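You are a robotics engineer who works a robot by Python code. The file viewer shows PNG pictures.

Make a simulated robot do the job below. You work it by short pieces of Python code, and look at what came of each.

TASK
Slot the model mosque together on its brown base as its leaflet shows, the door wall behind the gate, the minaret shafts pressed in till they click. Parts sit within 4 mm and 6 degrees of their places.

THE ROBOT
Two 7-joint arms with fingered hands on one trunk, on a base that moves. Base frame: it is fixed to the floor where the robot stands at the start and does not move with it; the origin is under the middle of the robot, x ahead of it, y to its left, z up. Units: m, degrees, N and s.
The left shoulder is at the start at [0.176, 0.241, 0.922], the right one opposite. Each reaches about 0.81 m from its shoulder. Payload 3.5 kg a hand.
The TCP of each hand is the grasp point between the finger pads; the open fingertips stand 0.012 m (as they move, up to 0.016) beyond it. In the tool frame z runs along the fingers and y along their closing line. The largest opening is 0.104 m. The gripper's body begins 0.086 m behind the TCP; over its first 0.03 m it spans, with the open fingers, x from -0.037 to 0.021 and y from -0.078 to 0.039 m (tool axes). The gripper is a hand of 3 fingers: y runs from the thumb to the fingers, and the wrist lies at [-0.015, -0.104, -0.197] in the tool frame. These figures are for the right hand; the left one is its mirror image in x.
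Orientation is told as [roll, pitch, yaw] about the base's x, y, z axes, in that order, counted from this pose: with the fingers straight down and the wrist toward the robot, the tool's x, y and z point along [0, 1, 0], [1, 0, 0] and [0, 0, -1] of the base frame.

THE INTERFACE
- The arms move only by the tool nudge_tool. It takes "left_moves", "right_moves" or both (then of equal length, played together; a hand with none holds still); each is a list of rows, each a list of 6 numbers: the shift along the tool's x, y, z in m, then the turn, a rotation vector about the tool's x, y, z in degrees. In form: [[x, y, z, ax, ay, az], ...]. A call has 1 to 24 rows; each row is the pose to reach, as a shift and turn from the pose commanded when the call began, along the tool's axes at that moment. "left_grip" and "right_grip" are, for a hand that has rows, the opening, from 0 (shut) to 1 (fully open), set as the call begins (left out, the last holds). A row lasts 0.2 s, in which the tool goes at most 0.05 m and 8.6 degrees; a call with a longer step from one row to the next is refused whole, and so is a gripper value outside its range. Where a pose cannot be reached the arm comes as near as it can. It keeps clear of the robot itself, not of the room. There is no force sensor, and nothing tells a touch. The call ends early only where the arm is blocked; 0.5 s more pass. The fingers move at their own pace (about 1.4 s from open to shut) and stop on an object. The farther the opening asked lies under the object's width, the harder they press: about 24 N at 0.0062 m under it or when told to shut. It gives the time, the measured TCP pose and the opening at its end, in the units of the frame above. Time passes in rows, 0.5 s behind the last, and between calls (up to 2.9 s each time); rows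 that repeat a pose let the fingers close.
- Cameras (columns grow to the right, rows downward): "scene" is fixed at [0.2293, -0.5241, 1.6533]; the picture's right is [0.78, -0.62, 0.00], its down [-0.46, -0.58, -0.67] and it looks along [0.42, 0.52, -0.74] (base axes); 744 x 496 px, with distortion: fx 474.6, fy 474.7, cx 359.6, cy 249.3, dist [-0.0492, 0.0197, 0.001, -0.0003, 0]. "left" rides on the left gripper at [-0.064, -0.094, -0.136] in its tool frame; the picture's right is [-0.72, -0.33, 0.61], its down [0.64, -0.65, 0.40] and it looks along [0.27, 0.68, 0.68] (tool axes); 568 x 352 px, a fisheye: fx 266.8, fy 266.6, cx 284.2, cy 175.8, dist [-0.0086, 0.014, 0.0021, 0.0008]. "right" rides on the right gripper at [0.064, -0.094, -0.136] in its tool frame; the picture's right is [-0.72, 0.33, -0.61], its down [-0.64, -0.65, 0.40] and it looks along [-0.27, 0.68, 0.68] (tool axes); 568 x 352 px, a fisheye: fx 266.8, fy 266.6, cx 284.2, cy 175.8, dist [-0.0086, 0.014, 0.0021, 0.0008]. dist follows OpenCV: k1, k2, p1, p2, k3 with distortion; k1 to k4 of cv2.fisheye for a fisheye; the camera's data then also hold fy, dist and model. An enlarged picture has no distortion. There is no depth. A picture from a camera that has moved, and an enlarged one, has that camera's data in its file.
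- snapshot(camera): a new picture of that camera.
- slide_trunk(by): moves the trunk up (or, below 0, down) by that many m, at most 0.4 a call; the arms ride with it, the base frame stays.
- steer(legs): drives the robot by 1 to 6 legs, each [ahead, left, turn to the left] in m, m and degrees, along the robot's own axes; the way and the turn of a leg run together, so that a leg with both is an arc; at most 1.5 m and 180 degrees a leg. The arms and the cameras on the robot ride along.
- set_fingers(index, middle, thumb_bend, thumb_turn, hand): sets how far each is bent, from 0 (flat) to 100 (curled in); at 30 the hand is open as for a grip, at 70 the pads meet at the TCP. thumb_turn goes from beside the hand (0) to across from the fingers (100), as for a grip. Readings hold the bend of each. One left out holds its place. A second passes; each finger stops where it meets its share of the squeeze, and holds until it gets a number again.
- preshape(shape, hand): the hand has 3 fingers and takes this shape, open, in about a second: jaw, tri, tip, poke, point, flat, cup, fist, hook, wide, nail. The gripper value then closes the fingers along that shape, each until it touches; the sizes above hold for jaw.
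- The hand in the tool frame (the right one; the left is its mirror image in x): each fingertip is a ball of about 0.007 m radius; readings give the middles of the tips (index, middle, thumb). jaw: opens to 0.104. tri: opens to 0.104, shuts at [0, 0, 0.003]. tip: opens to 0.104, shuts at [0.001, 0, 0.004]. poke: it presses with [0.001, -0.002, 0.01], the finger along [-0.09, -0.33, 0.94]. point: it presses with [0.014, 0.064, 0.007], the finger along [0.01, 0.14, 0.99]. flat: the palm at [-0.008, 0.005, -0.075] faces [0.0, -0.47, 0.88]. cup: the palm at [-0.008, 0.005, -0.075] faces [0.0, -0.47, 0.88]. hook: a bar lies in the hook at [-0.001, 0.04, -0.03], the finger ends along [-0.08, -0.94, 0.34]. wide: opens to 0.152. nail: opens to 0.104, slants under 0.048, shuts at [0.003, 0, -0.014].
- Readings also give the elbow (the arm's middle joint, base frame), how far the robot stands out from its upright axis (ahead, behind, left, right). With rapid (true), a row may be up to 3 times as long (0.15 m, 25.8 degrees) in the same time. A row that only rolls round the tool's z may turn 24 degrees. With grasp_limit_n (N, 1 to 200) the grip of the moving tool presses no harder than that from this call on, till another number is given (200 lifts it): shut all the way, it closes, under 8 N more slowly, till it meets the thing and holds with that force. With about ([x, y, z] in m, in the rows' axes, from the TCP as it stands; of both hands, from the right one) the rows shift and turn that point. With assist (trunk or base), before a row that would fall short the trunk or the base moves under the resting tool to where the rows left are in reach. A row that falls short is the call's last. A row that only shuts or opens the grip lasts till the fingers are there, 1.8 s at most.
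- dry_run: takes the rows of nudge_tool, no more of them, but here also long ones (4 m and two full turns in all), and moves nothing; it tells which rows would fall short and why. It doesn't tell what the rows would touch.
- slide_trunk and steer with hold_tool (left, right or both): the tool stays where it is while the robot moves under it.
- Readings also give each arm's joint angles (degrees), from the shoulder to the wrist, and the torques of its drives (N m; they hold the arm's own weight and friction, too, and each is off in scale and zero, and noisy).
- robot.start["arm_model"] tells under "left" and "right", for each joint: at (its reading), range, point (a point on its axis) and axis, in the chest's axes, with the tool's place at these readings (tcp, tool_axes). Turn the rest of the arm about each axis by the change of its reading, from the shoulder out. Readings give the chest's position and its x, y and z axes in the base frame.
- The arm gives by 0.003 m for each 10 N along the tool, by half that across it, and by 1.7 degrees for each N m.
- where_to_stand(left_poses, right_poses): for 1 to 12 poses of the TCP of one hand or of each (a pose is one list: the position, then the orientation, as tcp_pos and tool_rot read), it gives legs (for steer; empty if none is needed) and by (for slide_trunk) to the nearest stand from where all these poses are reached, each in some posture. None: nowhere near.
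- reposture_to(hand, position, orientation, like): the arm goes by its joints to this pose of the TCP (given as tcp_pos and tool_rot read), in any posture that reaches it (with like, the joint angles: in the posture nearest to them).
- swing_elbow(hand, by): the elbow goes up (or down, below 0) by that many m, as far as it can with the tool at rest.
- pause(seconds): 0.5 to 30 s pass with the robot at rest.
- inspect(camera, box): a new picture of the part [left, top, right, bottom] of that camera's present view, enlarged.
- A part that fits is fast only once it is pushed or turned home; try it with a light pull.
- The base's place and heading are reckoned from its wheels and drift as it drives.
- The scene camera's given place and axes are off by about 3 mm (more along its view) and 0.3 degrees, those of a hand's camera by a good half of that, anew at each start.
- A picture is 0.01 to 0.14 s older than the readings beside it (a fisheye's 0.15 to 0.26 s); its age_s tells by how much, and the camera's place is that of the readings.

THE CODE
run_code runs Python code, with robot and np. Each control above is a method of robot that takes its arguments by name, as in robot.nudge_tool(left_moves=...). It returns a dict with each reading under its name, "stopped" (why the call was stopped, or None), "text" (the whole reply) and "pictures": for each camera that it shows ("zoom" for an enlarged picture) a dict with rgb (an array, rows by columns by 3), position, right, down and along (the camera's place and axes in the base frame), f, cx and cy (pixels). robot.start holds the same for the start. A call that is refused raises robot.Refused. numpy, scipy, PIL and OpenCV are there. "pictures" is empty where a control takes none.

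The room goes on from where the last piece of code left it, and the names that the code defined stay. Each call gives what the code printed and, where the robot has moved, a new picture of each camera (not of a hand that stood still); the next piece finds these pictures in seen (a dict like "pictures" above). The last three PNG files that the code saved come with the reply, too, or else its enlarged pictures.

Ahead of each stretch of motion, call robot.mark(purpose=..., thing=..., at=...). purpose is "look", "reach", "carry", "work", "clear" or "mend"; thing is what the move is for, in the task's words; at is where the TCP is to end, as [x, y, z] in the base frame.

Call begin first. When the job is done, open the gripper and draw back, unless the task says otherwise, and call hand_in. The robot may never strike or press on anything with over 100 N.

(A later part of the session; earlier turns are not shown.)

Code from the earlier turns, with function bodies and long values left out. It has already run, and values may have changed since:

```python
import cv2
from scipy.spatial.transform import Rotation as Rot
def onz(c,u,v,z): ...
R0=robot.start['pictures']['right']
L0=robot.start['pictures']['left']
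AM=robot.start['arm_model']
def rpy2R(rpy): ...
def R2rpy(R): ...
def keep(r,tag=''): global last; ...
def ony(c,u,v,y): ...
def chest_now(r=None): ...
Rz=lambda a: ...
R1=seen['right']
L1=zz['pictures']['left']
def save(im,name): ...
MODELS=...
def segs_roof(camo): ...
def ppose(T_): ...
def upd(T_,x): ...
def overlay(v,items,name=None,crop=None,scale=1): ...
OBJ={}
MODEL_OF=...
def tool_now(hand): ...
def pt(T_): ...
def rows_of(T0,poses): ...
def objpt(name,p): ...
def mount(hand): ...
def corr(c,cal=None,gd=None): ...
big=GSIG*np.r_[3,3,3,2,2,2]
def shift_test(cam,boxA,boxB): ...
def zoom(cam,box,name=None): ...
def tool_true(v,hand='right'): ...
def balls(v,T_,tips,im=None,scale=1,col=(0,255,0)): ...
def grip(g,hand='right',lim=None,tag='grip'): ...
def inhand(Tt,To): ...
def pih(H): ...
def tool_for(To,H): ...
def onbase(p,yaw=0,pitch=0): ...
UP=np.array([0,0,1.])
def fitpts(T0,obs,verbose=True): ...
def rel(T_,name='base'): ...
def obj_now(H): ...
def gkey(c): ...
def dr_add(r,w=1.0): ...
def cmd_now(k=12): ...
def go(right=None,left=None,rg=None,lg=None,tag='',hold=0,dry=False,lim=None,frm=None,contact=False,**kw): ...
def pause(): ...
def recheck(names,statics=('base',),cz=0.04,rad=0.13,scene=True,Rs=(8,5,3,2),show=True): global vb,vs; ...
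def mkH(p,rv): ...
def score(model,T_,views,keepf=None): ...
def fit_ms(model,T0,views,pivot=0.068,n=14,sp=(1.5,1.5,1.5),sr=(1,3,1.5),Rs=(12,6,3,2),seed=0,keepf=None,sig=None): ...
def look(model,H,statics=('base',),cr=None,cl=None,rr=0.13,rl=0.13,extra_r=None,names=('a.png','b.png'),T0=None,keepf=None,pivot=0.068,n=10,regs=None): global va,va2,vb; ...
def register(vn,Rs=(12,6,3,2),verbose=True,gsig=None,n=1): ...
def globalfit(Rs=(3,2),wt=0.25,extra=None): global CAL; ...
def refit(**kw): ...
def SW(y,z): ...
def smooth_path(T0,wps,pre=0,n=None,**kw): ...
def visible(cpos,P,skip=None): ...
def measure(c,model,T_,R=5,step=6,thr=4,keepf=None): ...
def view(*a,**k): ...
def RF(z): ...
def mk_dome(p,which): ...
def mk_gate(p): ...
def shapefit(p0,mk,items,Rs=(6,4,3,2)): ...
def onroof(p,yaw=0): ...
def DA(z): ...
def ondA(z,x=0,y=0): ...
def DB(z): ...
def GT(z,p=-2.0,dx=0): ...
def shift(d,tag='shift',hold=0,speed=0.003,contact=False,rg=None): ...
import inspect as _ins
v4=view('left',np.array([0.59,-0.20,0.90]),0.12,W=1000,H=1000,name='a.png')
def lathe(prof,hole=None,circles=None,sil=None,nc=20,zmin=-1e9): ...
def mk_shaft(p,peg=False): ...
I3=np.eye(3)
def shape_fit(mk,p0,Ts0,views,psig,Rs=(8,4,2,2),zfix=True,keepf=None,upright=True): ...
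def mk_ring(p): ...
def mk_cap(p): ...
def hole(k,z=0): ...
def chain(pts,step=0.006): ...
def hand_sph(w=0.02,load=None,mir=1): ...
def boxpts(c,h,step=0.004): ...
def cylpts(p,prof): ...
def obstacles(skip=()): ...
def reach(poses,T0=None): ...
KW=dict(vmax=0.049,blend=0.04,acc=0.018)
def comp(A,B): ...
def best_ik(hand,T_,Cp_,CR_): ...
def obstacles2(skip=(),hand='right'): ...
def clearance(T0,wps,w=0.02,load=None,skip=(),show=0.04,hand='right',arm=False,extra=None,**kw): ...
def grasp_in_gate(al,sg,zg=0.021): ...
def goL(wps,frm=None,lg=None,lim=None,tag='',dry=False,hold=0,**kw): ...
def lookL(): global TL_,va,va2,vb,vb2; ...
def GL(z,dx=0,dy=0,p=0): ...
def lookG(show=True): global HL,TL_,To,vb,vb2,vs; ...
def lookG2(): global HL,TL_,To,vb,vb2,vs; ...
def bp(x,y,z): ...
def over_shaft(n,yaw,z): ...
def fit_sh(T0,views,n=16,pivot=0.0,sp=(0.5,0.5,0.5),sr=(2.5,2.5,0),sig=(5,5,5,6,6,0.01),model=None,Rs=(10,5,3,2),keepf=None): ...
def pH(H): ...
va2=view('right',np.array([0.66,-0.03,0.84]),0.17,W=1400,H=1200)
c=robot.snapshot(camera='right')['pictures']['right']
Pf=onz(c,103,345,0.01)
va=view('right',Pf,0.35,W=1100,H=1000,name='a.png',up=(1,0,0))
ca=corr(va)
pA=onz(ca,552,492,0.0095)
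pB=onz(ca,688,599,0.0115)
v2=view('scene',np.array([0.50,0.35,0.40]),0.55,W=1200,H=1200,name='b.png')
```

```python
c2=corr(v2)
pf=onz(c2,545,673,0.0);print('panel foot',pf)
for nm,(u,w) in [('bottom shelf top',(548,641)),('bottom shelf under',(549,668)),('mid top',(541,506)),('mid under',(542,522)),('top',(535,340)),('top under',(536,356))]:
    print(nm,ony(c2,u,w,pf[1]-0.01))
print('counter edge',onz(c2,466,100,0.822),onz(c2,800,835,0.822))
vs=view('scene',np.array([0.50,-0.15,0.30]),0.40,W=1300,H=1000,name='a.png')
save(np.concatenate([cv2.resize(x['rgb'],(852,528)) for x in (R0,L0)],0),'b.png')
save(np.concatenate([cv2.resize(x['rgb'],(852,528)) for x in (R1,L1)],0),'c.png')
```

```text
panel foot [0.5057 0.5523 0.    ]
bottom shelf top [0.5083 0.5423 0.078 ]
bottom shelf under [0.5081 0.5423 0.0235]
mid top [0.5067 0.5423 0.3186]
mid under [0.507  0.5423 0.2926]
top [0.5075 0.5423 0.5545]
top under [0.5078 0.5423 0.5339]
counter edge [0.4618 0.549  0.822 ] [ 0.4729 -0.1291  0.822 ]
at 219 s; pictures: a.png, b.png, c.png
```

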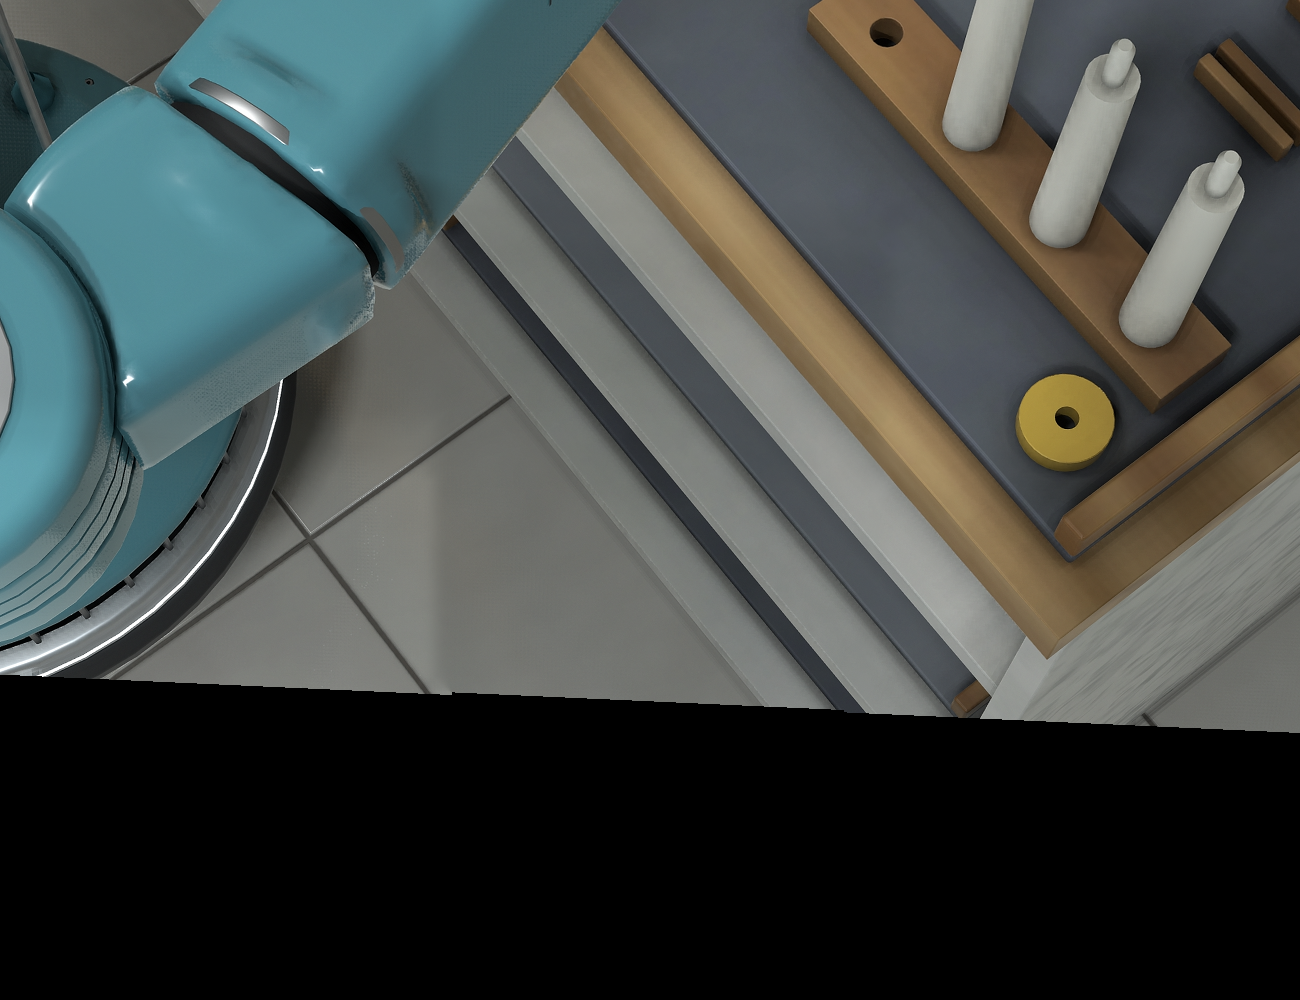

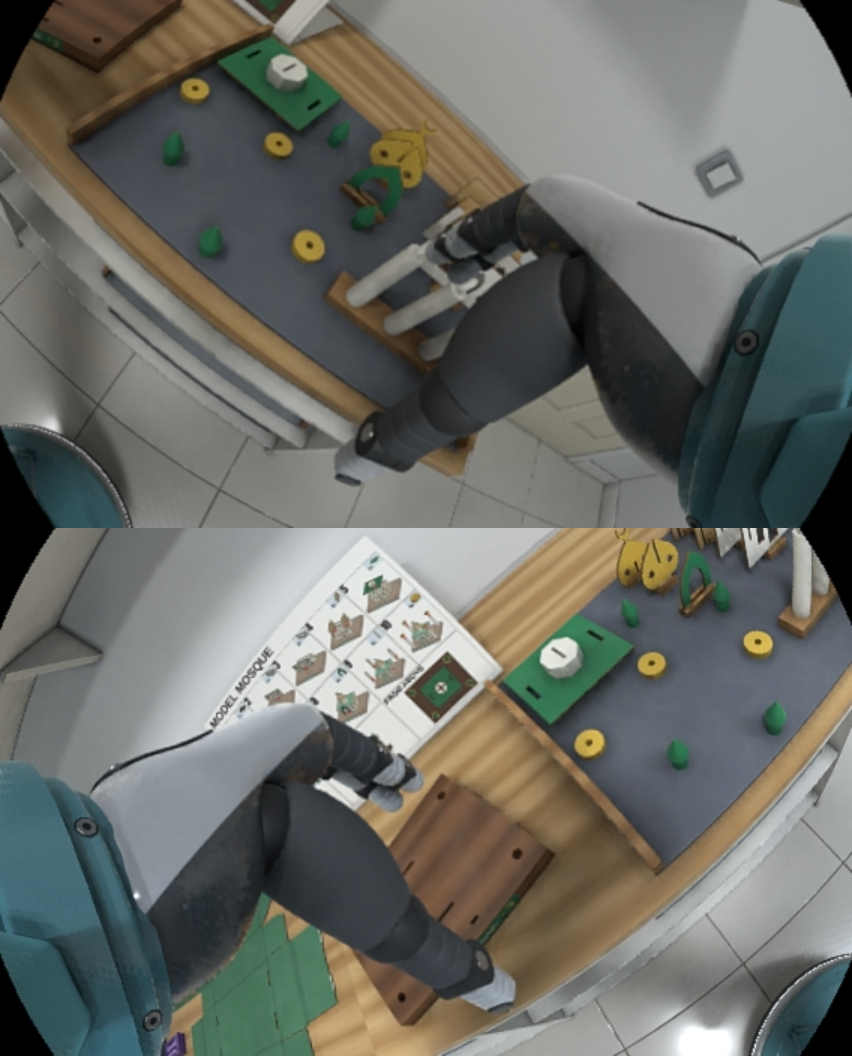

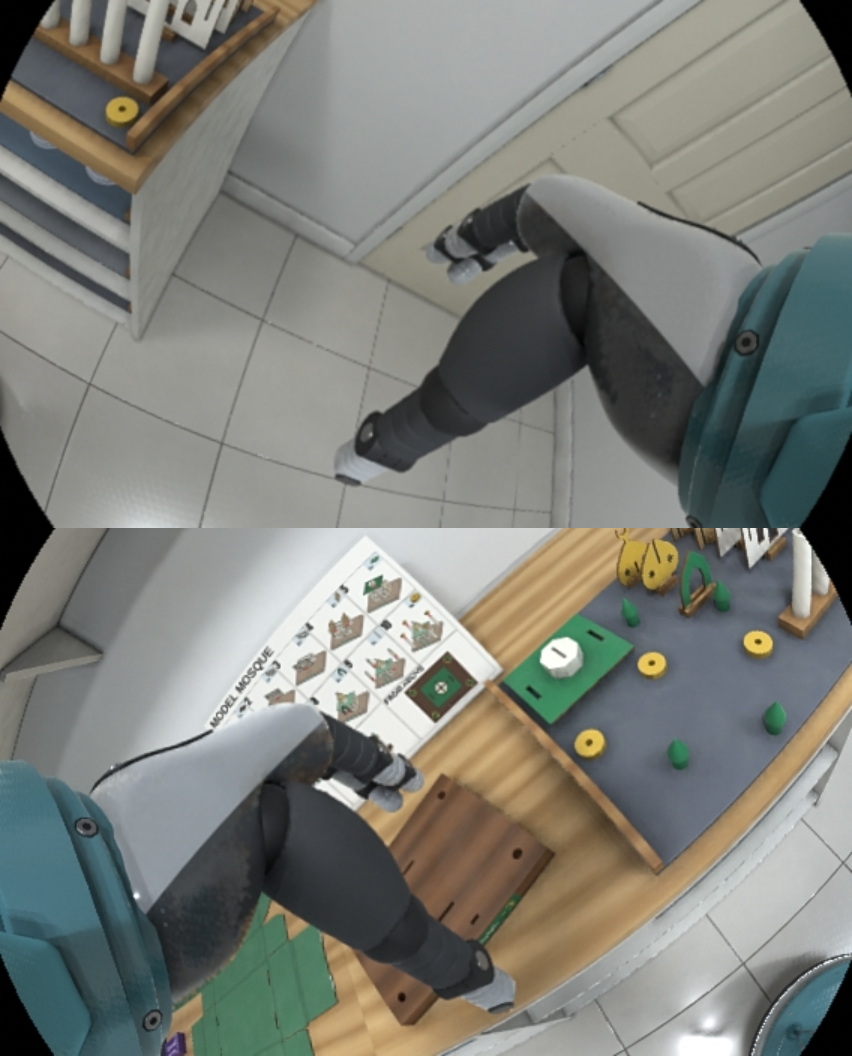

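```python
Cp,CR=chest_now();Sl=Cp+CR@np.array(AM['left']['point'][1]);print('left shoulder',Sl)
Tl=tool_now('left');hd=6.5
def scoop_R(phi,az):
    """tool tilted phi from straight down toward the thumb side; thumb side faces azimuth az"""
    a=np.radians(az);u=np.array([np.cos(a),np.sin(a),0]);p=np.radians(phi)
    zt=u*np.sin(p)-UP*np.cos(p);yt=-(u*np.cos(p)+UP*np.sin(p));return np.c_[np.cross(yt,zt),yt,zt]
WL=np.array([0.015,-0.104,-0.197])
for az in(96,0,-60):
  for phi in(28,45):
    R_=scoop_R(phi,az);o=[]
    for d in(0.56,0.57,0.575,0.58,0.583,0.59):
        dirv=np.array([0.0,0.10,-1]);dirv/=np.linalg.norm(dirv);P=Sl+dirv*d-R_@WL
        mid=(Sl+np.array([0.05,0.25,-0.35])-R_@WL,R_)
        t=robot.dry_run(left_moves=rows_of(Tl,[mid,(P+UP*0.05,R_),(P,R_)]))['text'];o.append('ok' if t.startswith('every') else t.split('\n')[0][21:190])
    print(az,phi,*o,sep='\n    ')
for z in(0.125,0.13,0.14,0.15): print(z,robot.where_to_stand(left_poses=[[0.2,-0.3,z,*[float(x) for x in R2rpy(scoop_R(35,90))]]])['text'].replace('\n',' '))
save(v4['rgb'][:20,:20],'a.png')
```

```text
left shoulder [0.2303 0.4907 1.2168]
96
    28
    ok
    ok
    ok
    ok
    short: row 3 (row 3: the arm is stretched; short by 0.009 m and 0.0 degrees; the last pose is in reach with the trunk moved by -0.05 m; with assist the robot looks for a
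    short: row 3 (row 3: the arm is stretched; short by 0.019 m and 0.0 degrees; the last pose is in reach with the trunk moved by -0.1 m; with assist the robot looks for a 
96
    45
    short: row 2, 3 (row 2: joint 5 at its end (1 is at the shoulder); short by 0.114 m and 0.0 degrees; another posture of the arm reaches the last pose; with assist the ro
    short: row 2, 3 (row 2: joint 5 at its end (1 is at the shoulder); short by 0.117 m and 0.0 degrees; another posture of the arm reaches the last pose; with assist the ro
    short: row 2, 3 (row 2: joint 5 at its end (1 is at the shoulder); short by 0.11 m and 1.0 degrees; another posture of the arm reaches the last pose; with assist the rob
    short: row 2, 3 (row 2: joint 5 at its end (1 is at the shoulder); short by 0.101 m and 1.0 degrees; another posture of the arm reaches the last pose; with assist the ro
    short: row 2, 3 (row 2: joint 5 at its end (1 is at the shoulder); short by 0.112 m and 1.0 degrees; the last pose is in reach with the trunk moved by -0.05 m; with assi
    short: row 2, 3 (row 2: joint 5 at its end (1 is at the shoulder); short by 0.121 m and 0.0 degrees; the last pose is in reach with the trunk moved by -0.1 m; with assis
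0
    28
    ok
    ok
    ok
    ok
    short: row 3 (row 3: the arm is stretched; short by 0.003 m and 0.0 degrees; the last pose is in reach with the trunk moved by -0.05 m; with assist the robot looks for a
    short: row 3 (row 3: the arm is stretched; short by 0.01 m and 0.0 degrees; the last pose is in reach with the trunk moved by -0.1 m; with assist the robot looks for a p
0
    45
    ok
    ok
    ok
    short: row 3 (row 3: the arm is stretched; short by 0.003 m and 0.0 degrees; another posture of the arm reaches the last pose; with assist the robot looks for a place fr
    short: row 3 (row 3: the arm is stretched; short by 0.006 m and 0.0 degrees; the last pose is in reach with the trunk moved by -0.05 m; with assist the robot looks for a
    short: row 3 (row 3: the arm is stretched; short by 0.013 m and 0.0 degrees; the last pose is in reach with the trunk moved by -0.1 m; with assist the robot looks for a 
-60
    28
    short: row 1, 2, 3 (row 1: joint 5 at its end (1 is at the shoulder); short by 0.13 m and 49.0 degrees; another posture of the arm reaches the last pose; with assist the
    short: row 1, 2, 3 (row 1: joint 5 at its end (1 is at the shoulder); short by 0.13 m and 49.0 degrees; another posture of the arm reaches the last pose; with assist the
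    short: row 1, 2, 3 (row 1: joint 5 at its end (1 is at the shoulder); short by 0.13 m and 49.0 degrees; another posture of the arm reaches the last pose; with assist the
    short: row 1, 2, 3 (row 1: joint 5 at its end (1 is at the shoulder); short by 0.13 m and 49.0 degrees; another posture of the arm reaches the last pose; with assist the
    short: row 1, 2, 3 (row 1: joint 5 at its end (1 is at the shoulder); short by 0.13 m and 49.0 degrees; the last pose is in reach with the trunk moved by -0.05 m; with a
    short: row 1, 2, 3 (row 1: joint 5 at its end (1 is at the shoulder); short by 0.13 m and 49.0 degrees; the last pose is in reach with the trunk moved by -0.1 m; with as
-60
    45
    ok
    ok
    ok
    short: row 3 (row 3: the arm is stretched; short by 0.008 m and 0.0 degrees; another posture of the arm reaches the last pose; with assist the robot looks for a place fr
    short: row 3 (row 3: the arm is stretched; short by 0.01 m and 0.0 degrees; the last pose is in reach with the trunk moved by -0.05 m; with assist the robot looks for a 
    short: row 3 (row 3: the arm is stretched; short by 0.017 m and 0.0 degrees; the last pose is in reach with the trunk moved by -0.1 m; with assist the robot looks for a 
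0.125 legs: None by: None
0.13 legs: None by: None
0.14 legs: [[-0.225, -0.825, 0.0]] by: -0.3
0.15 legs: [[-0.225, -0.825, 0.0]] by: -0.3
at 219 s; pictures: scene, a.png
```

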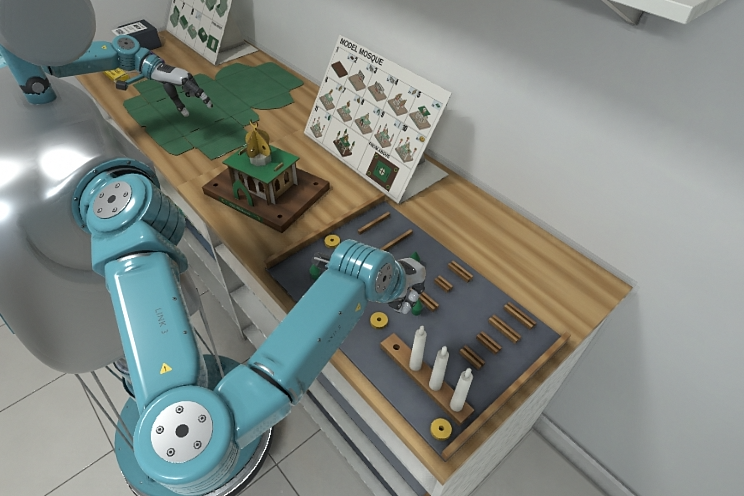

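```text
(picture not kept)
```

```python
for n in('domeA','domeB','roof','gate','domeAP','domeBP','roofP','s1P','s2P'): print(n,*ppose(OBJ[n]), '| rel',*ppose(rel(OBJ[n])))
for k in('domeA','domeB','side'):
    if k in MODELS: print(k,[np.round(np.array(l,float),1).tolist() for l in MODELS[k]['loops'][:1]],MODELS[k].get('extra'))
print(MODEL_OF['s1P'],list(MODELS));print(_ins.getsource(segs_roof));print(RF)
vs=view('scene',np.array([0.77,-0.13,0.835]),0.10,W=1100,H=900,name='a.png')
va=view('right',np.array([0.77,-0.13,0.835]),0.10,W=1100,H=900,name='b.png')
vb=view('left',onbase([0,0.03,0.11])[0],0.11,W=1100,H=1100,name='c.png')
```

```text
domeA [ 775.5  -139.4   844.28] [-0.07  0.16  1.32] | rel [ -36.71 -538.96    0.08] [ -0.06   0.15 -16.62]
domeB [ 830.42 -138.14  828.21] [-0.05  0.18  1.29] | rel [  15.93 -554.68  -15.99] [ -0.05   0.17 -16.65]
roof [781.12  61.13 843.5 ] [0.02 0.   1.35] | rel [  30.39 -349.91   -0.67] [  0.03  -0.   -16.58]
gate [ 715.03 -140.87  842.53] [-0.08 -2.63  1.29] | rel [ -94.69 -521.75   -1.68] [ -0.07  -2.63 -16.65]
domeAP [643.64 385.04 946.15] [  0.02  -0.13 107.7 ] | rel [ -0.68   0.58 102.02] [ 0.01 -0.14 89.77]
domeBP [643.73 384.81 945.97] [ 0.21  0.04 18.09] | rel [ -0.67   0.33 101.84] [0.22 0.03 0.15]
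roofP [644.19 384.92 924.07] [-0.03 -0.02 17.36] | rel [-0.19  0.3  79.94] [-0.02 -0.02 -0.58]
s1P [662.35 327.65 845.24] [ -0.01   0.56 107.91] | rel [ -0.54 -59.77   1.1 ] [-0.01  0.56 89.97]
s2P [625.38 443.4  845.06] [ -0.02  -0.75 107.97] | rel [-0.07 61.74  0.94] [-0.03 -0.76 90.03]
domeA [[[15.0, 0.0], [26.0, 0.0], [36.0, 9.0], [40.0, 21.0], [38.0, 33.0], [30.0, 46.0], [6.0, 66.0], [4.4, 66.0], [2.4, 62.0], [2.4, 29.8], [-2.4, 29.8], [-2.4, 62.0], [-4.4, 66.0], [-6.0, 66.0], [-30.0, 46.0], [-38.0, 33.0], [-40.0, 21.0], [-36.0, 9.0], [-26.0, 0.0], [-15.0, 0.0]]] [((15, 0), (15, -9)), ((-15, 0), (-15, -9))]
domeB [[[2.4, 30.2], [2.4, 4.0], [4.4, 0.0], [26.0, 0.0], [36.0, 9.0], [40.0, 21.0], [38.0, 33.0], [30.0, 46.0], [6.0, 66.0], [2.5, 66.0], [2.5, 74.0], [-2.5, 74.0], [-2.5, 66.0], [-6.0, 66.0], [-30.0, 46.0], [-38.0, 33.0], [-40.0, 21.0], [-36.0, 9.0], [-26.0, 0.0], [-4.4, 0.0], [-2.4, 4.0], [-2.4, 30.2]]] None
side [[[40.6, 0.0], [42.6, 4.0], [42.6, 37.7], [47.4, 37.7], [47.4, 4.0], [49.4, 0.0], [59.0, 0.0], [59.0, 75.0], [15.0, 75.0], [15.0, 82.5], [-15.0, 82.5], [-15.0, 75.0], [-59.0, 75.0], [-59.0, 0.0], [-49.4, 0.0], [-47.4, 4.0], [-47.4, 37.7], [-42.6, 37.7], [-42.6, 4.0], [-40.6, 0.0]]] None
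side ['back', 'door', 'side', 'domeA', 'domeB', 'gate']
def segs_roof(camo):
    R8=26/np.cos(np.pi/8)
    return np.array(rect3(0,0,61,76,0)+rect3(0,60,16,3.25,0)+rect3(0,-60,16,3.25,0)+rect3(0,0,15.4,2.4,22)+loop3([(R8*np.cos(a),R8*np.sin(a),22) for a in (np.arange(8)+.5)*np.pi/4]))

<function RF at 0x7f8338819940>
at 219 s; pictures: a.png, b.png, c.png
```

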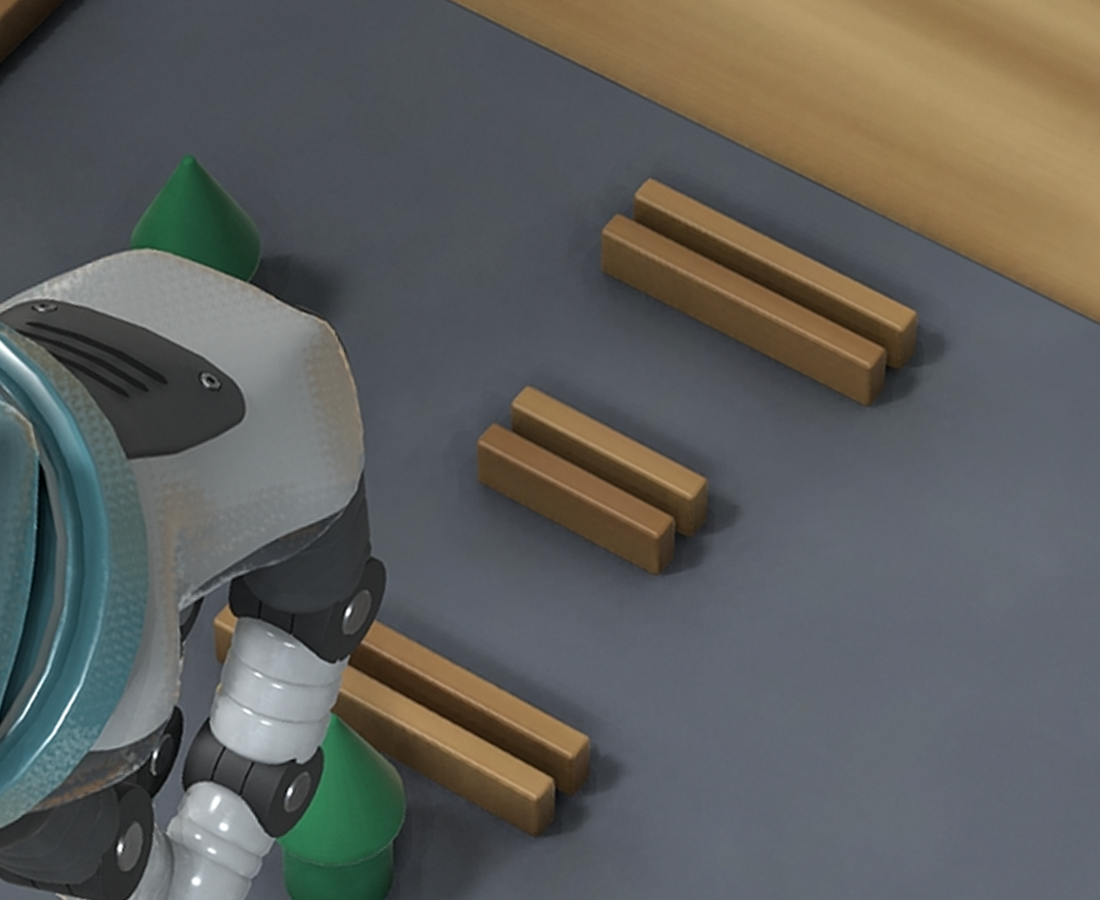

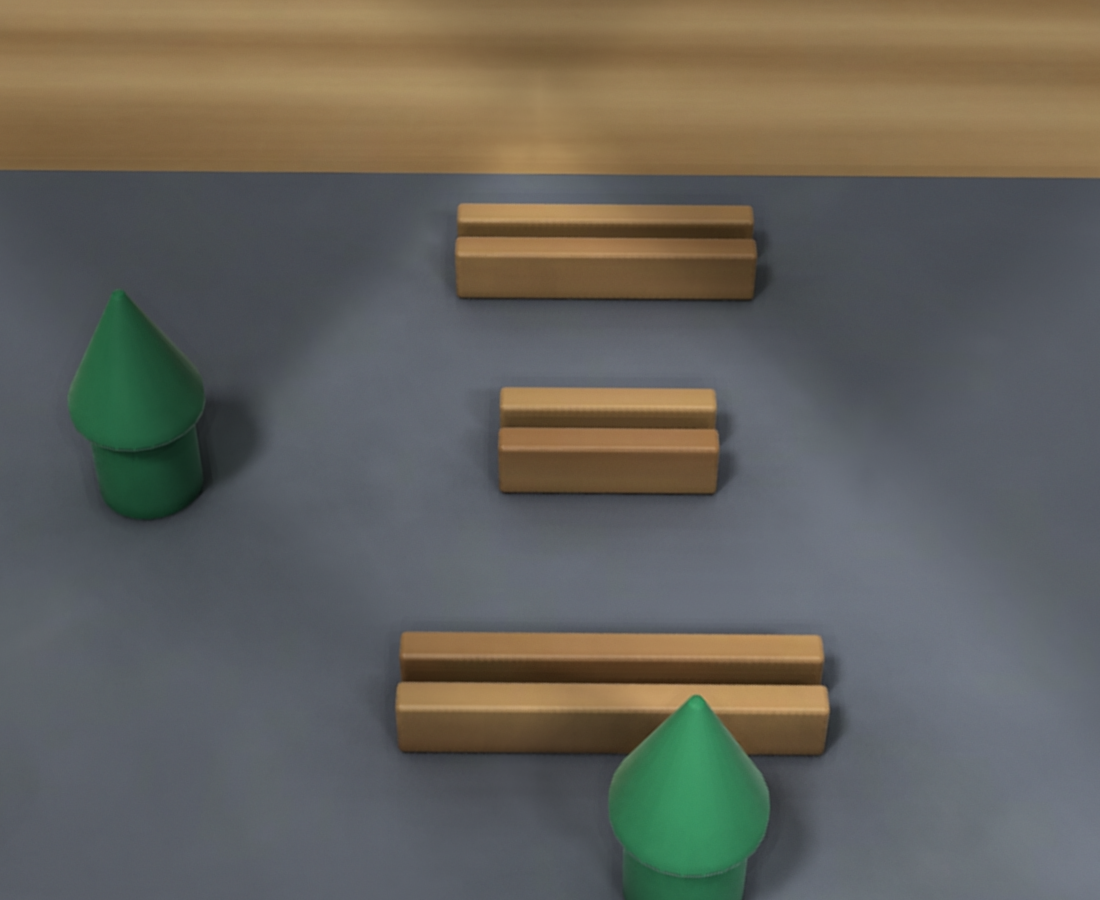

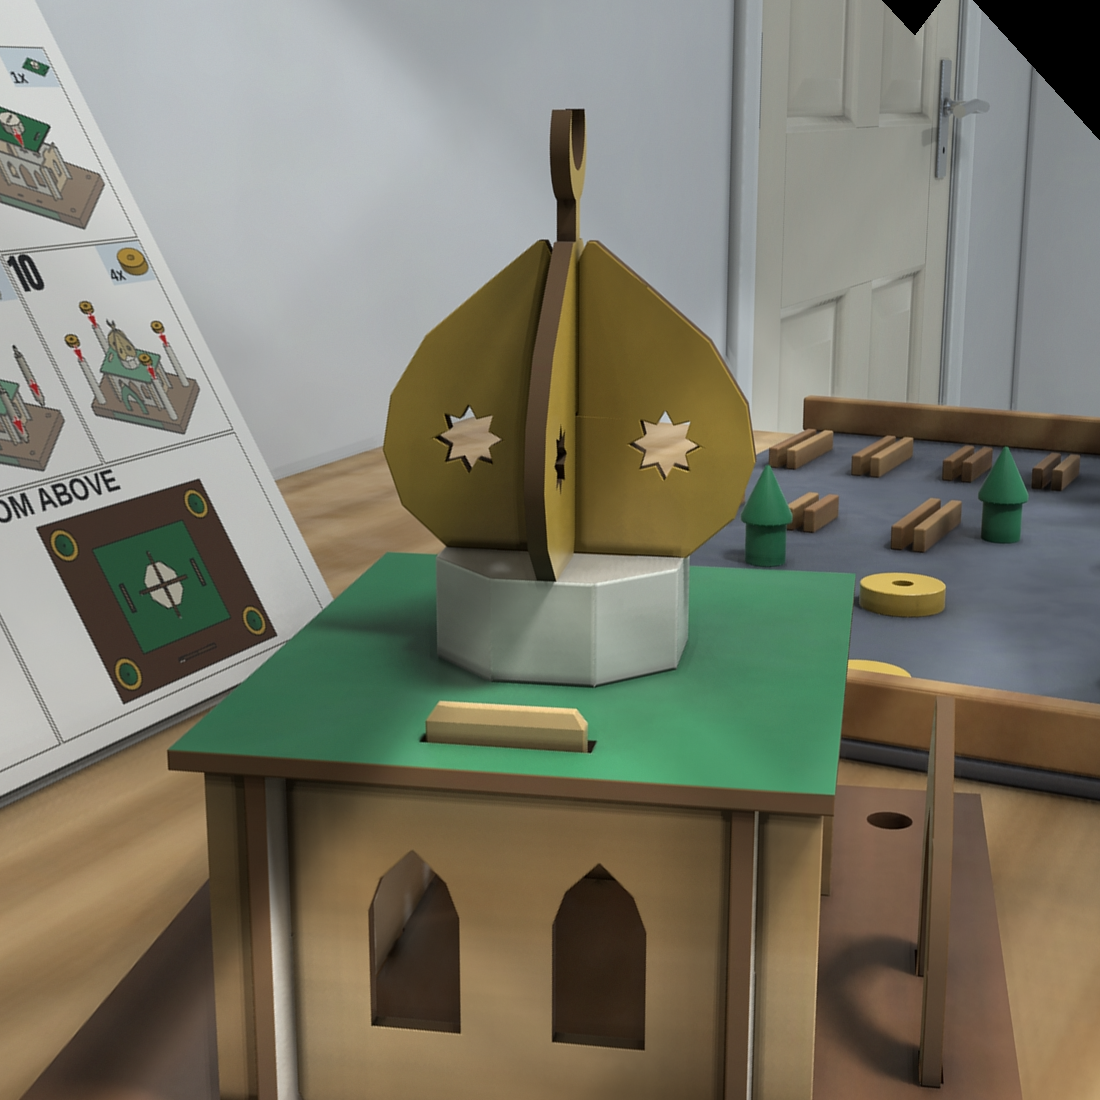

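```python
del OBJ['sh0']
SH0=(np.array([0.5871,-0.1957,0.8443]),I3)
def pair_grasp(roll=20,pit=4.0):
    a=np.radians(roll);yt=np.array([1.,0,0]);zt=-np.array([0,np.sin(a),np.cos(a)]);Rt=np.c_[np.cross(yt,zt),yt,zt]
    Rt=Rt@Rot.from_rotvec([np.radians(pit),0,0]).as_matrix()
    return np.array([0,0.0245,0.037])-Rt@np.array([0,-0.0012,0.003]),Rt
GA=pair_grasp();print('plate z in tool',GA[1].T@UP)
if (GA[1].T@UP)[1]<0: GA=pair_grasp(pit=-4.0);print('plate z in tool',GA[1].T@UP)
TA=onbase([-0.0003,0.0003,0.102],yaw=90);Pg=comp(TA,GA);print(pt(Pg))
Tn=tool_now('right');hov=(Pg[0]-Pg[1][:,2]*0.045,Pg[1])
wp=[(np.array([0.66,0.0,1.03]),rpy2R([-4,0,35])),(np.array([0.62,0.25,1.085]),rpy2R([-15,-3,85])),(Pg[0]-Pg[1][:,2]*0.09,Pg[1]),hov]
clearance(Tn,wp,w=0.022,arm=True,**KW);go(right=wp,frm=Tn,dry=True,**KW)
HA=(np.array([0.7755,-0.1394,0.8443]),Rz(1.32))
print(reach([hov,Pg,(Pg[0]+UP*0.1,Pg[1]),(np.array([0.72,0.1,1.05]),rpy2R([-20,0,50])),comp(HA,GA)]))
save(v4['rgb'][:20,:20],'a.png')
```

```text
plate z in tool [-0.342  -0.0655 -0.9374]
plate z in tool [-0.342   0.0655 -0.9374]
(array([619.5, 377.9, 986. ]), array([-20.04,  -3.76, 109.31]))
clear: {'dome': (16, 69, [-11, 18, 4]), 'sh1': (37, 0, [-11, 18, 4])} rows 18
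rows 18 every row is in reach
right fingertips at the last pose, as now bent (base frame): [[0.603, 0.372, 1.026], [0.618, 0.378, 1.032], [0.611, 0.37, 1.031]]
right hand would fall short: row 1 (row 1: joint 4 at its end (1 is at the shoulder); short by 0.36 m and 66.0 degrees; another posture of the arm reaches the last pose; with assist the robot looks for a place from which the rows
at 219 s; pictures: scene, a.png
```

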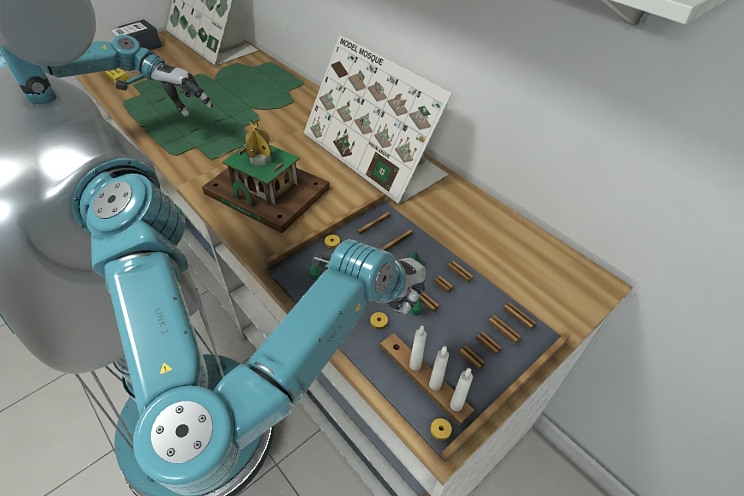

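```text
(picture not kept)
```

```python
t=reach([w[:2] for w in wp]+[Pg,(Pg[0]+UP*0.06,Pg[1]),(np.array([0.70,0.12,1.03]),rpy2R([-20,-4,55])),(comp(HA,GA)[0]+UP*0.05,comp(HA,GA)[1]),comp(HA,GA)]);print(t)
if t=='ok':
    robot.mark(purpose='mend',thing='dome plates (off, to free the roof as a scoop for the fallen shaft)',at=[float(x) for x in Pg[0]])
    r=go(right=wp,frm=Tn,rg=0.21,tag='to dome pair',**KW);r=pause();print(r['right_fingertips'])
    va=view('right',TA[0]+UP*0.02,0.11,W=1200,H=1100,up=UP);register([(va,['roofP','domeAP','domeBP'])],gsig=big)
    vb=view('left',onbase([-0.02,0,0.14])[0],0.09,W=1000,H=1000);vb2=view('left',onbase([0,0,0.04])[0],0.13,W=1100,H=950);register([(vb2,['base','roofP'])],gsig=big,Rs=(8,4,2))
    Tt=tool_true(va);tips=np.array(last['right_fingertips'])
    save(balls(va,Tt,tips,overlay(va,[(MODEL_OF[n],OBJ[n]) for n in['roofP','domeAP','domeBP']])),'a.png');save(balls(vb,Tt,tips,overlay(vb,[(MODEL_OF[n],OBJ[n]) for n in['domeAP']])),'b.png')
```

```text
ok
right t 222.8 rows 18 at [ 603.8  373.2 1029. ] [-20.08  -3.68 108.89] err [-2.   3.   0.8] [-0.06 -0.06 -0.42] w 0.0216 q [107.4, 19.3, -103.5, 108.0, 87.7, -33.4, -16.2] tq [12.73, 1.21, 5.67, -0.09, -0.09, 0.66, 0.2]
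[[0.0068, 0.0178, 0.004], [-0.0111, 0.0177, 0.0046], [0.0, -0.0192, 0.0028]]
reg ('right', 223.3) [0.32 1.03 0.4 ] [-0.033 -0.016 -0.084] 651
reg ('left', 223.3) [-0.44 -1.92 -0.03] [-0.064 -0.015  0.101] 493
at 223 s; pictures: scene, right, a.png, b.png
```

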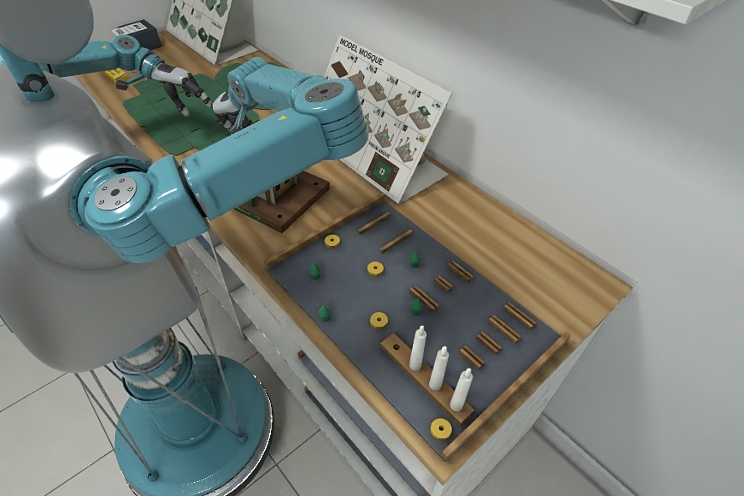

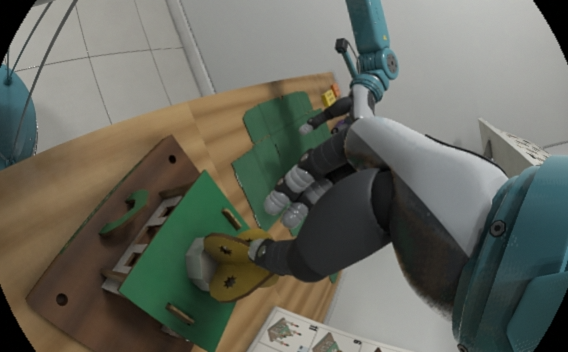

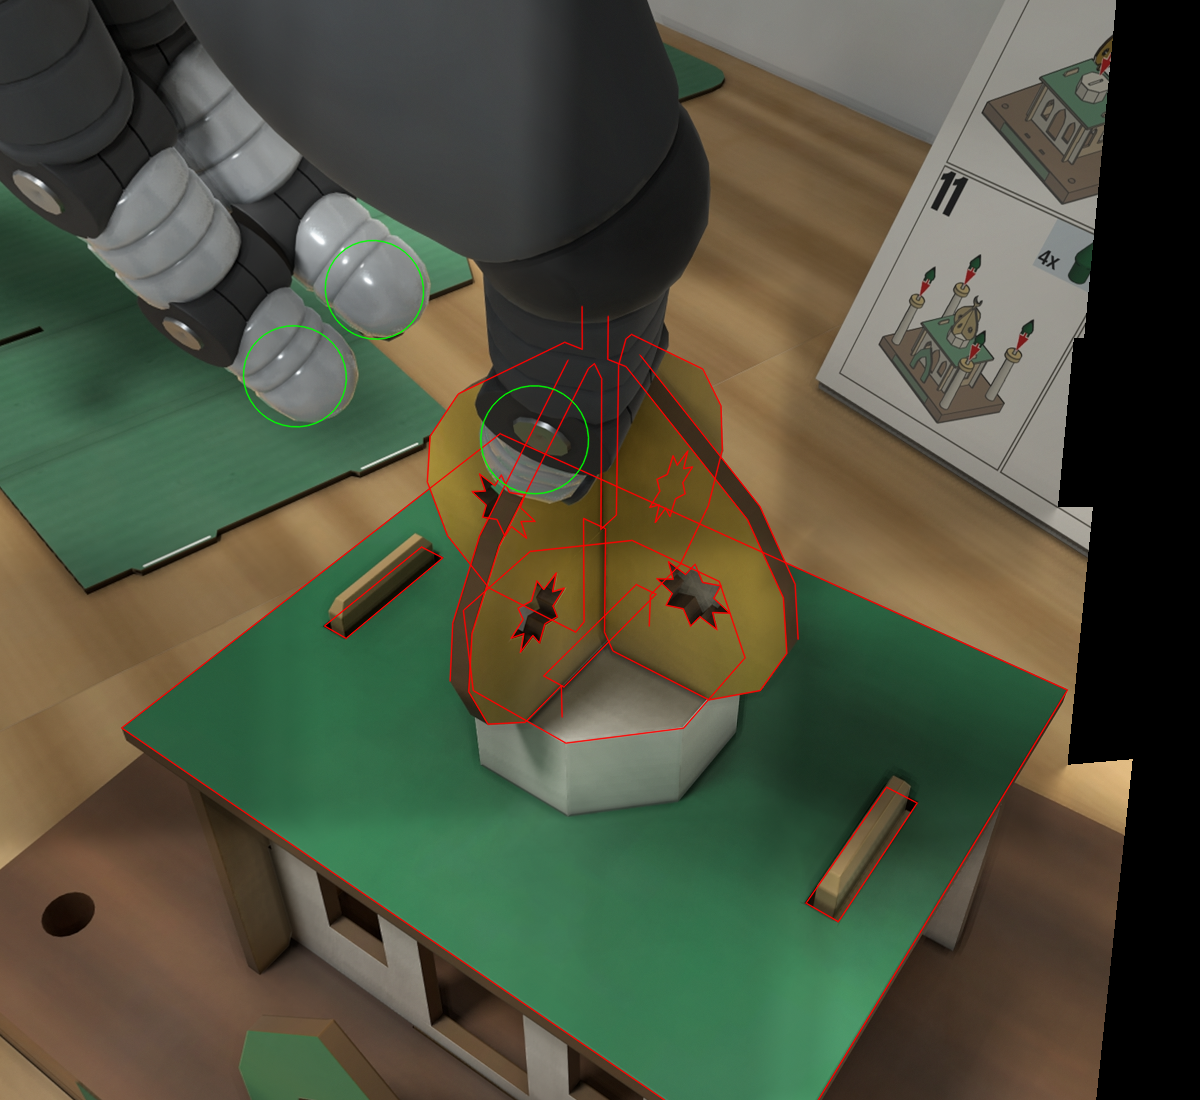

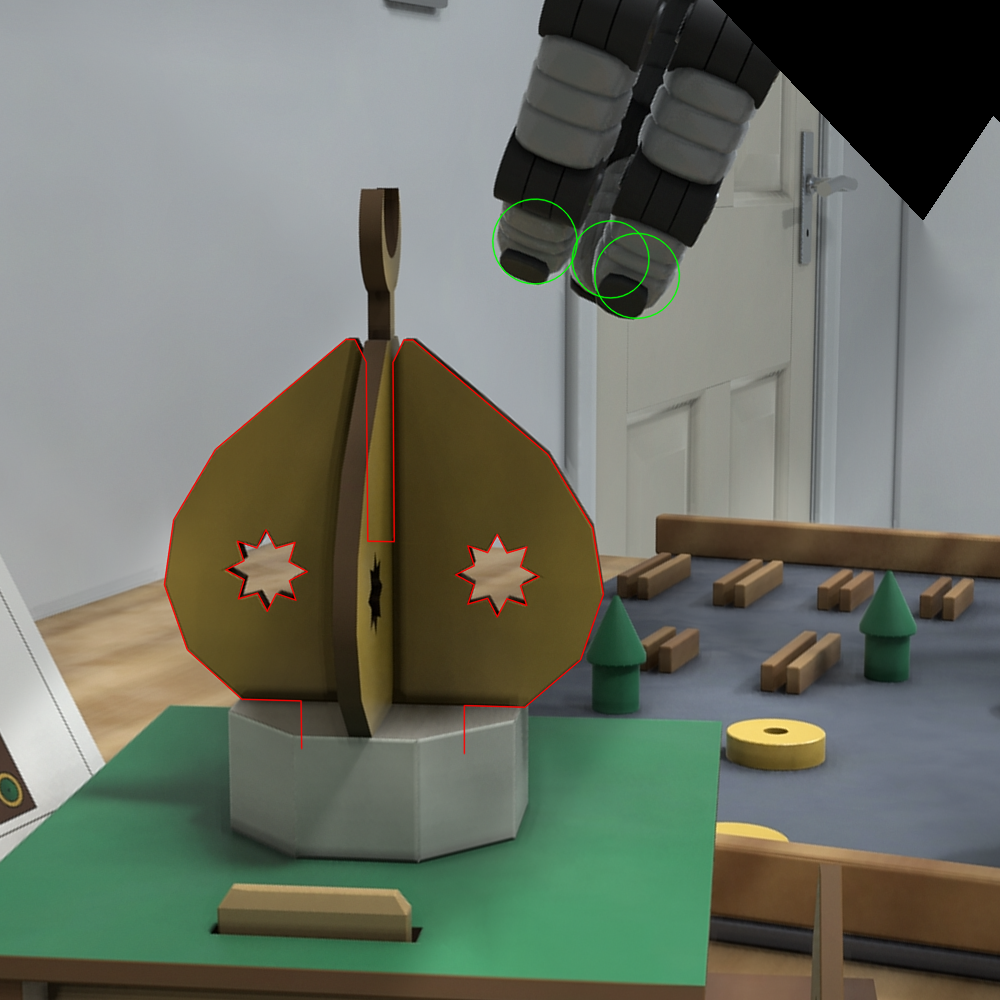

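```python
TA=OBJ['domeAP'];Pg=comp(TA,GA)
r=go(right=[Pg],frm=Tt,tag='down dome',vmax=0.014,acc=0.005)
vb=view('left',onbase([-0.02,0,0.14])[0],0.06,W=900,H=900,name='c.png')
r=grip(0.0,lim=12,tag='grip pair');dr_add(r,0.3);r=pause();print(r['right_fingertips'])
def lookpair(T0,regs_r,regs_l=('base','roofP'),second='left',rad=0.10,extra=None):
    global va,vb,vb2,Tt,va2
    va=view('right',T0[0]+UP*0.02,rad,W=1200,H=1100,up=UP);vn=[(va,list(regs_r))]
    if extra is not None: va2=view('right',extra[0],extra[1],W=1300,H=1100);vn=[(va2,list(regs_r))]
    register(vn,gsig=big);Tt=tool_true(va)
    vb=view(second,T0[0]+UP*0.03,0.075,W=900,H=900)
    if second=='left': vb2=view('left',onbase([0,0,0.04])[0],0.13,W=1100,H=950);register([(vb2,list(regs_l))],gsig=big,Rs=(8,4,2))
lookpair(TA,['roofP','base'])
ToA=fit_ms('domeA',TA,[va,vb],pivot=0.0,n=5,sp=(.5,.5,.5),sr=(1,1,1),Rs=(8,4,2));HP=inhand(Tt,ToA);print('A rel',*ppose(rel(ToA)))
for t in last['right_fingertips']: print(np.round(ToA[1].T@(Tt[0]+Tt[1]@np.array(t)-ToA[0])*1000,1))
overlay(va,[('domeA',ToA)],'a.png');overlay(vb,[('domeA',ToA)],'b.png');
```

```text
right t 224.7 rows 6 at [622.3 376.1 988.1] [-19.83  -4.07 109.22] err [ 3.8 -1.2  2.4] [0.08 0.23 0.07] w 0.0216 q [102.6, 18.1, -105.8, 102.9, 87.7, -30.2, -22.0] tq [13.33, 0.15, 5.89, -0.09, -0.07, 0.65, 0.2]
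t 226.4 w 0.0005 [70.0, 70.0, 69.0, 100.0] [[0.0065, 0.006, 0.0039], [-0.0103, 0.0058, 0.0029], [-0.0001, -0.0072, 0.0022]] [0.6234, 0.3755, 0.9885] [-19.8, -4.1, 109.2]
[[0.0054, 0.0064, 0.0038], [-0.0119, 0.0064, 0.0028], [-0.0001, -0.0077, 0.0036]]
reg ('right', 226.9) [-2.48  3.93 -1.88] [ 0.226  0.033 -0.494] 326
reg ('left', 226.9) [-1.65 -0.13 -0.39] [-0.017 -0.177  0.08 ] 384
scores [260, 260, 258, 257, 246] [643.45 384.64 946.59] [  0.81  -0.84 107.56]
A rel [ -0.98   0.25 102.46] [ 0.8  -0.85 89.62]
[ 9.6 27.7 34.9]
[ 9.5 11.8 42. ]
[-4.5 22.3 36.2]
at 227 s; pictures: scene, right, c.png, a.png, b.png
```

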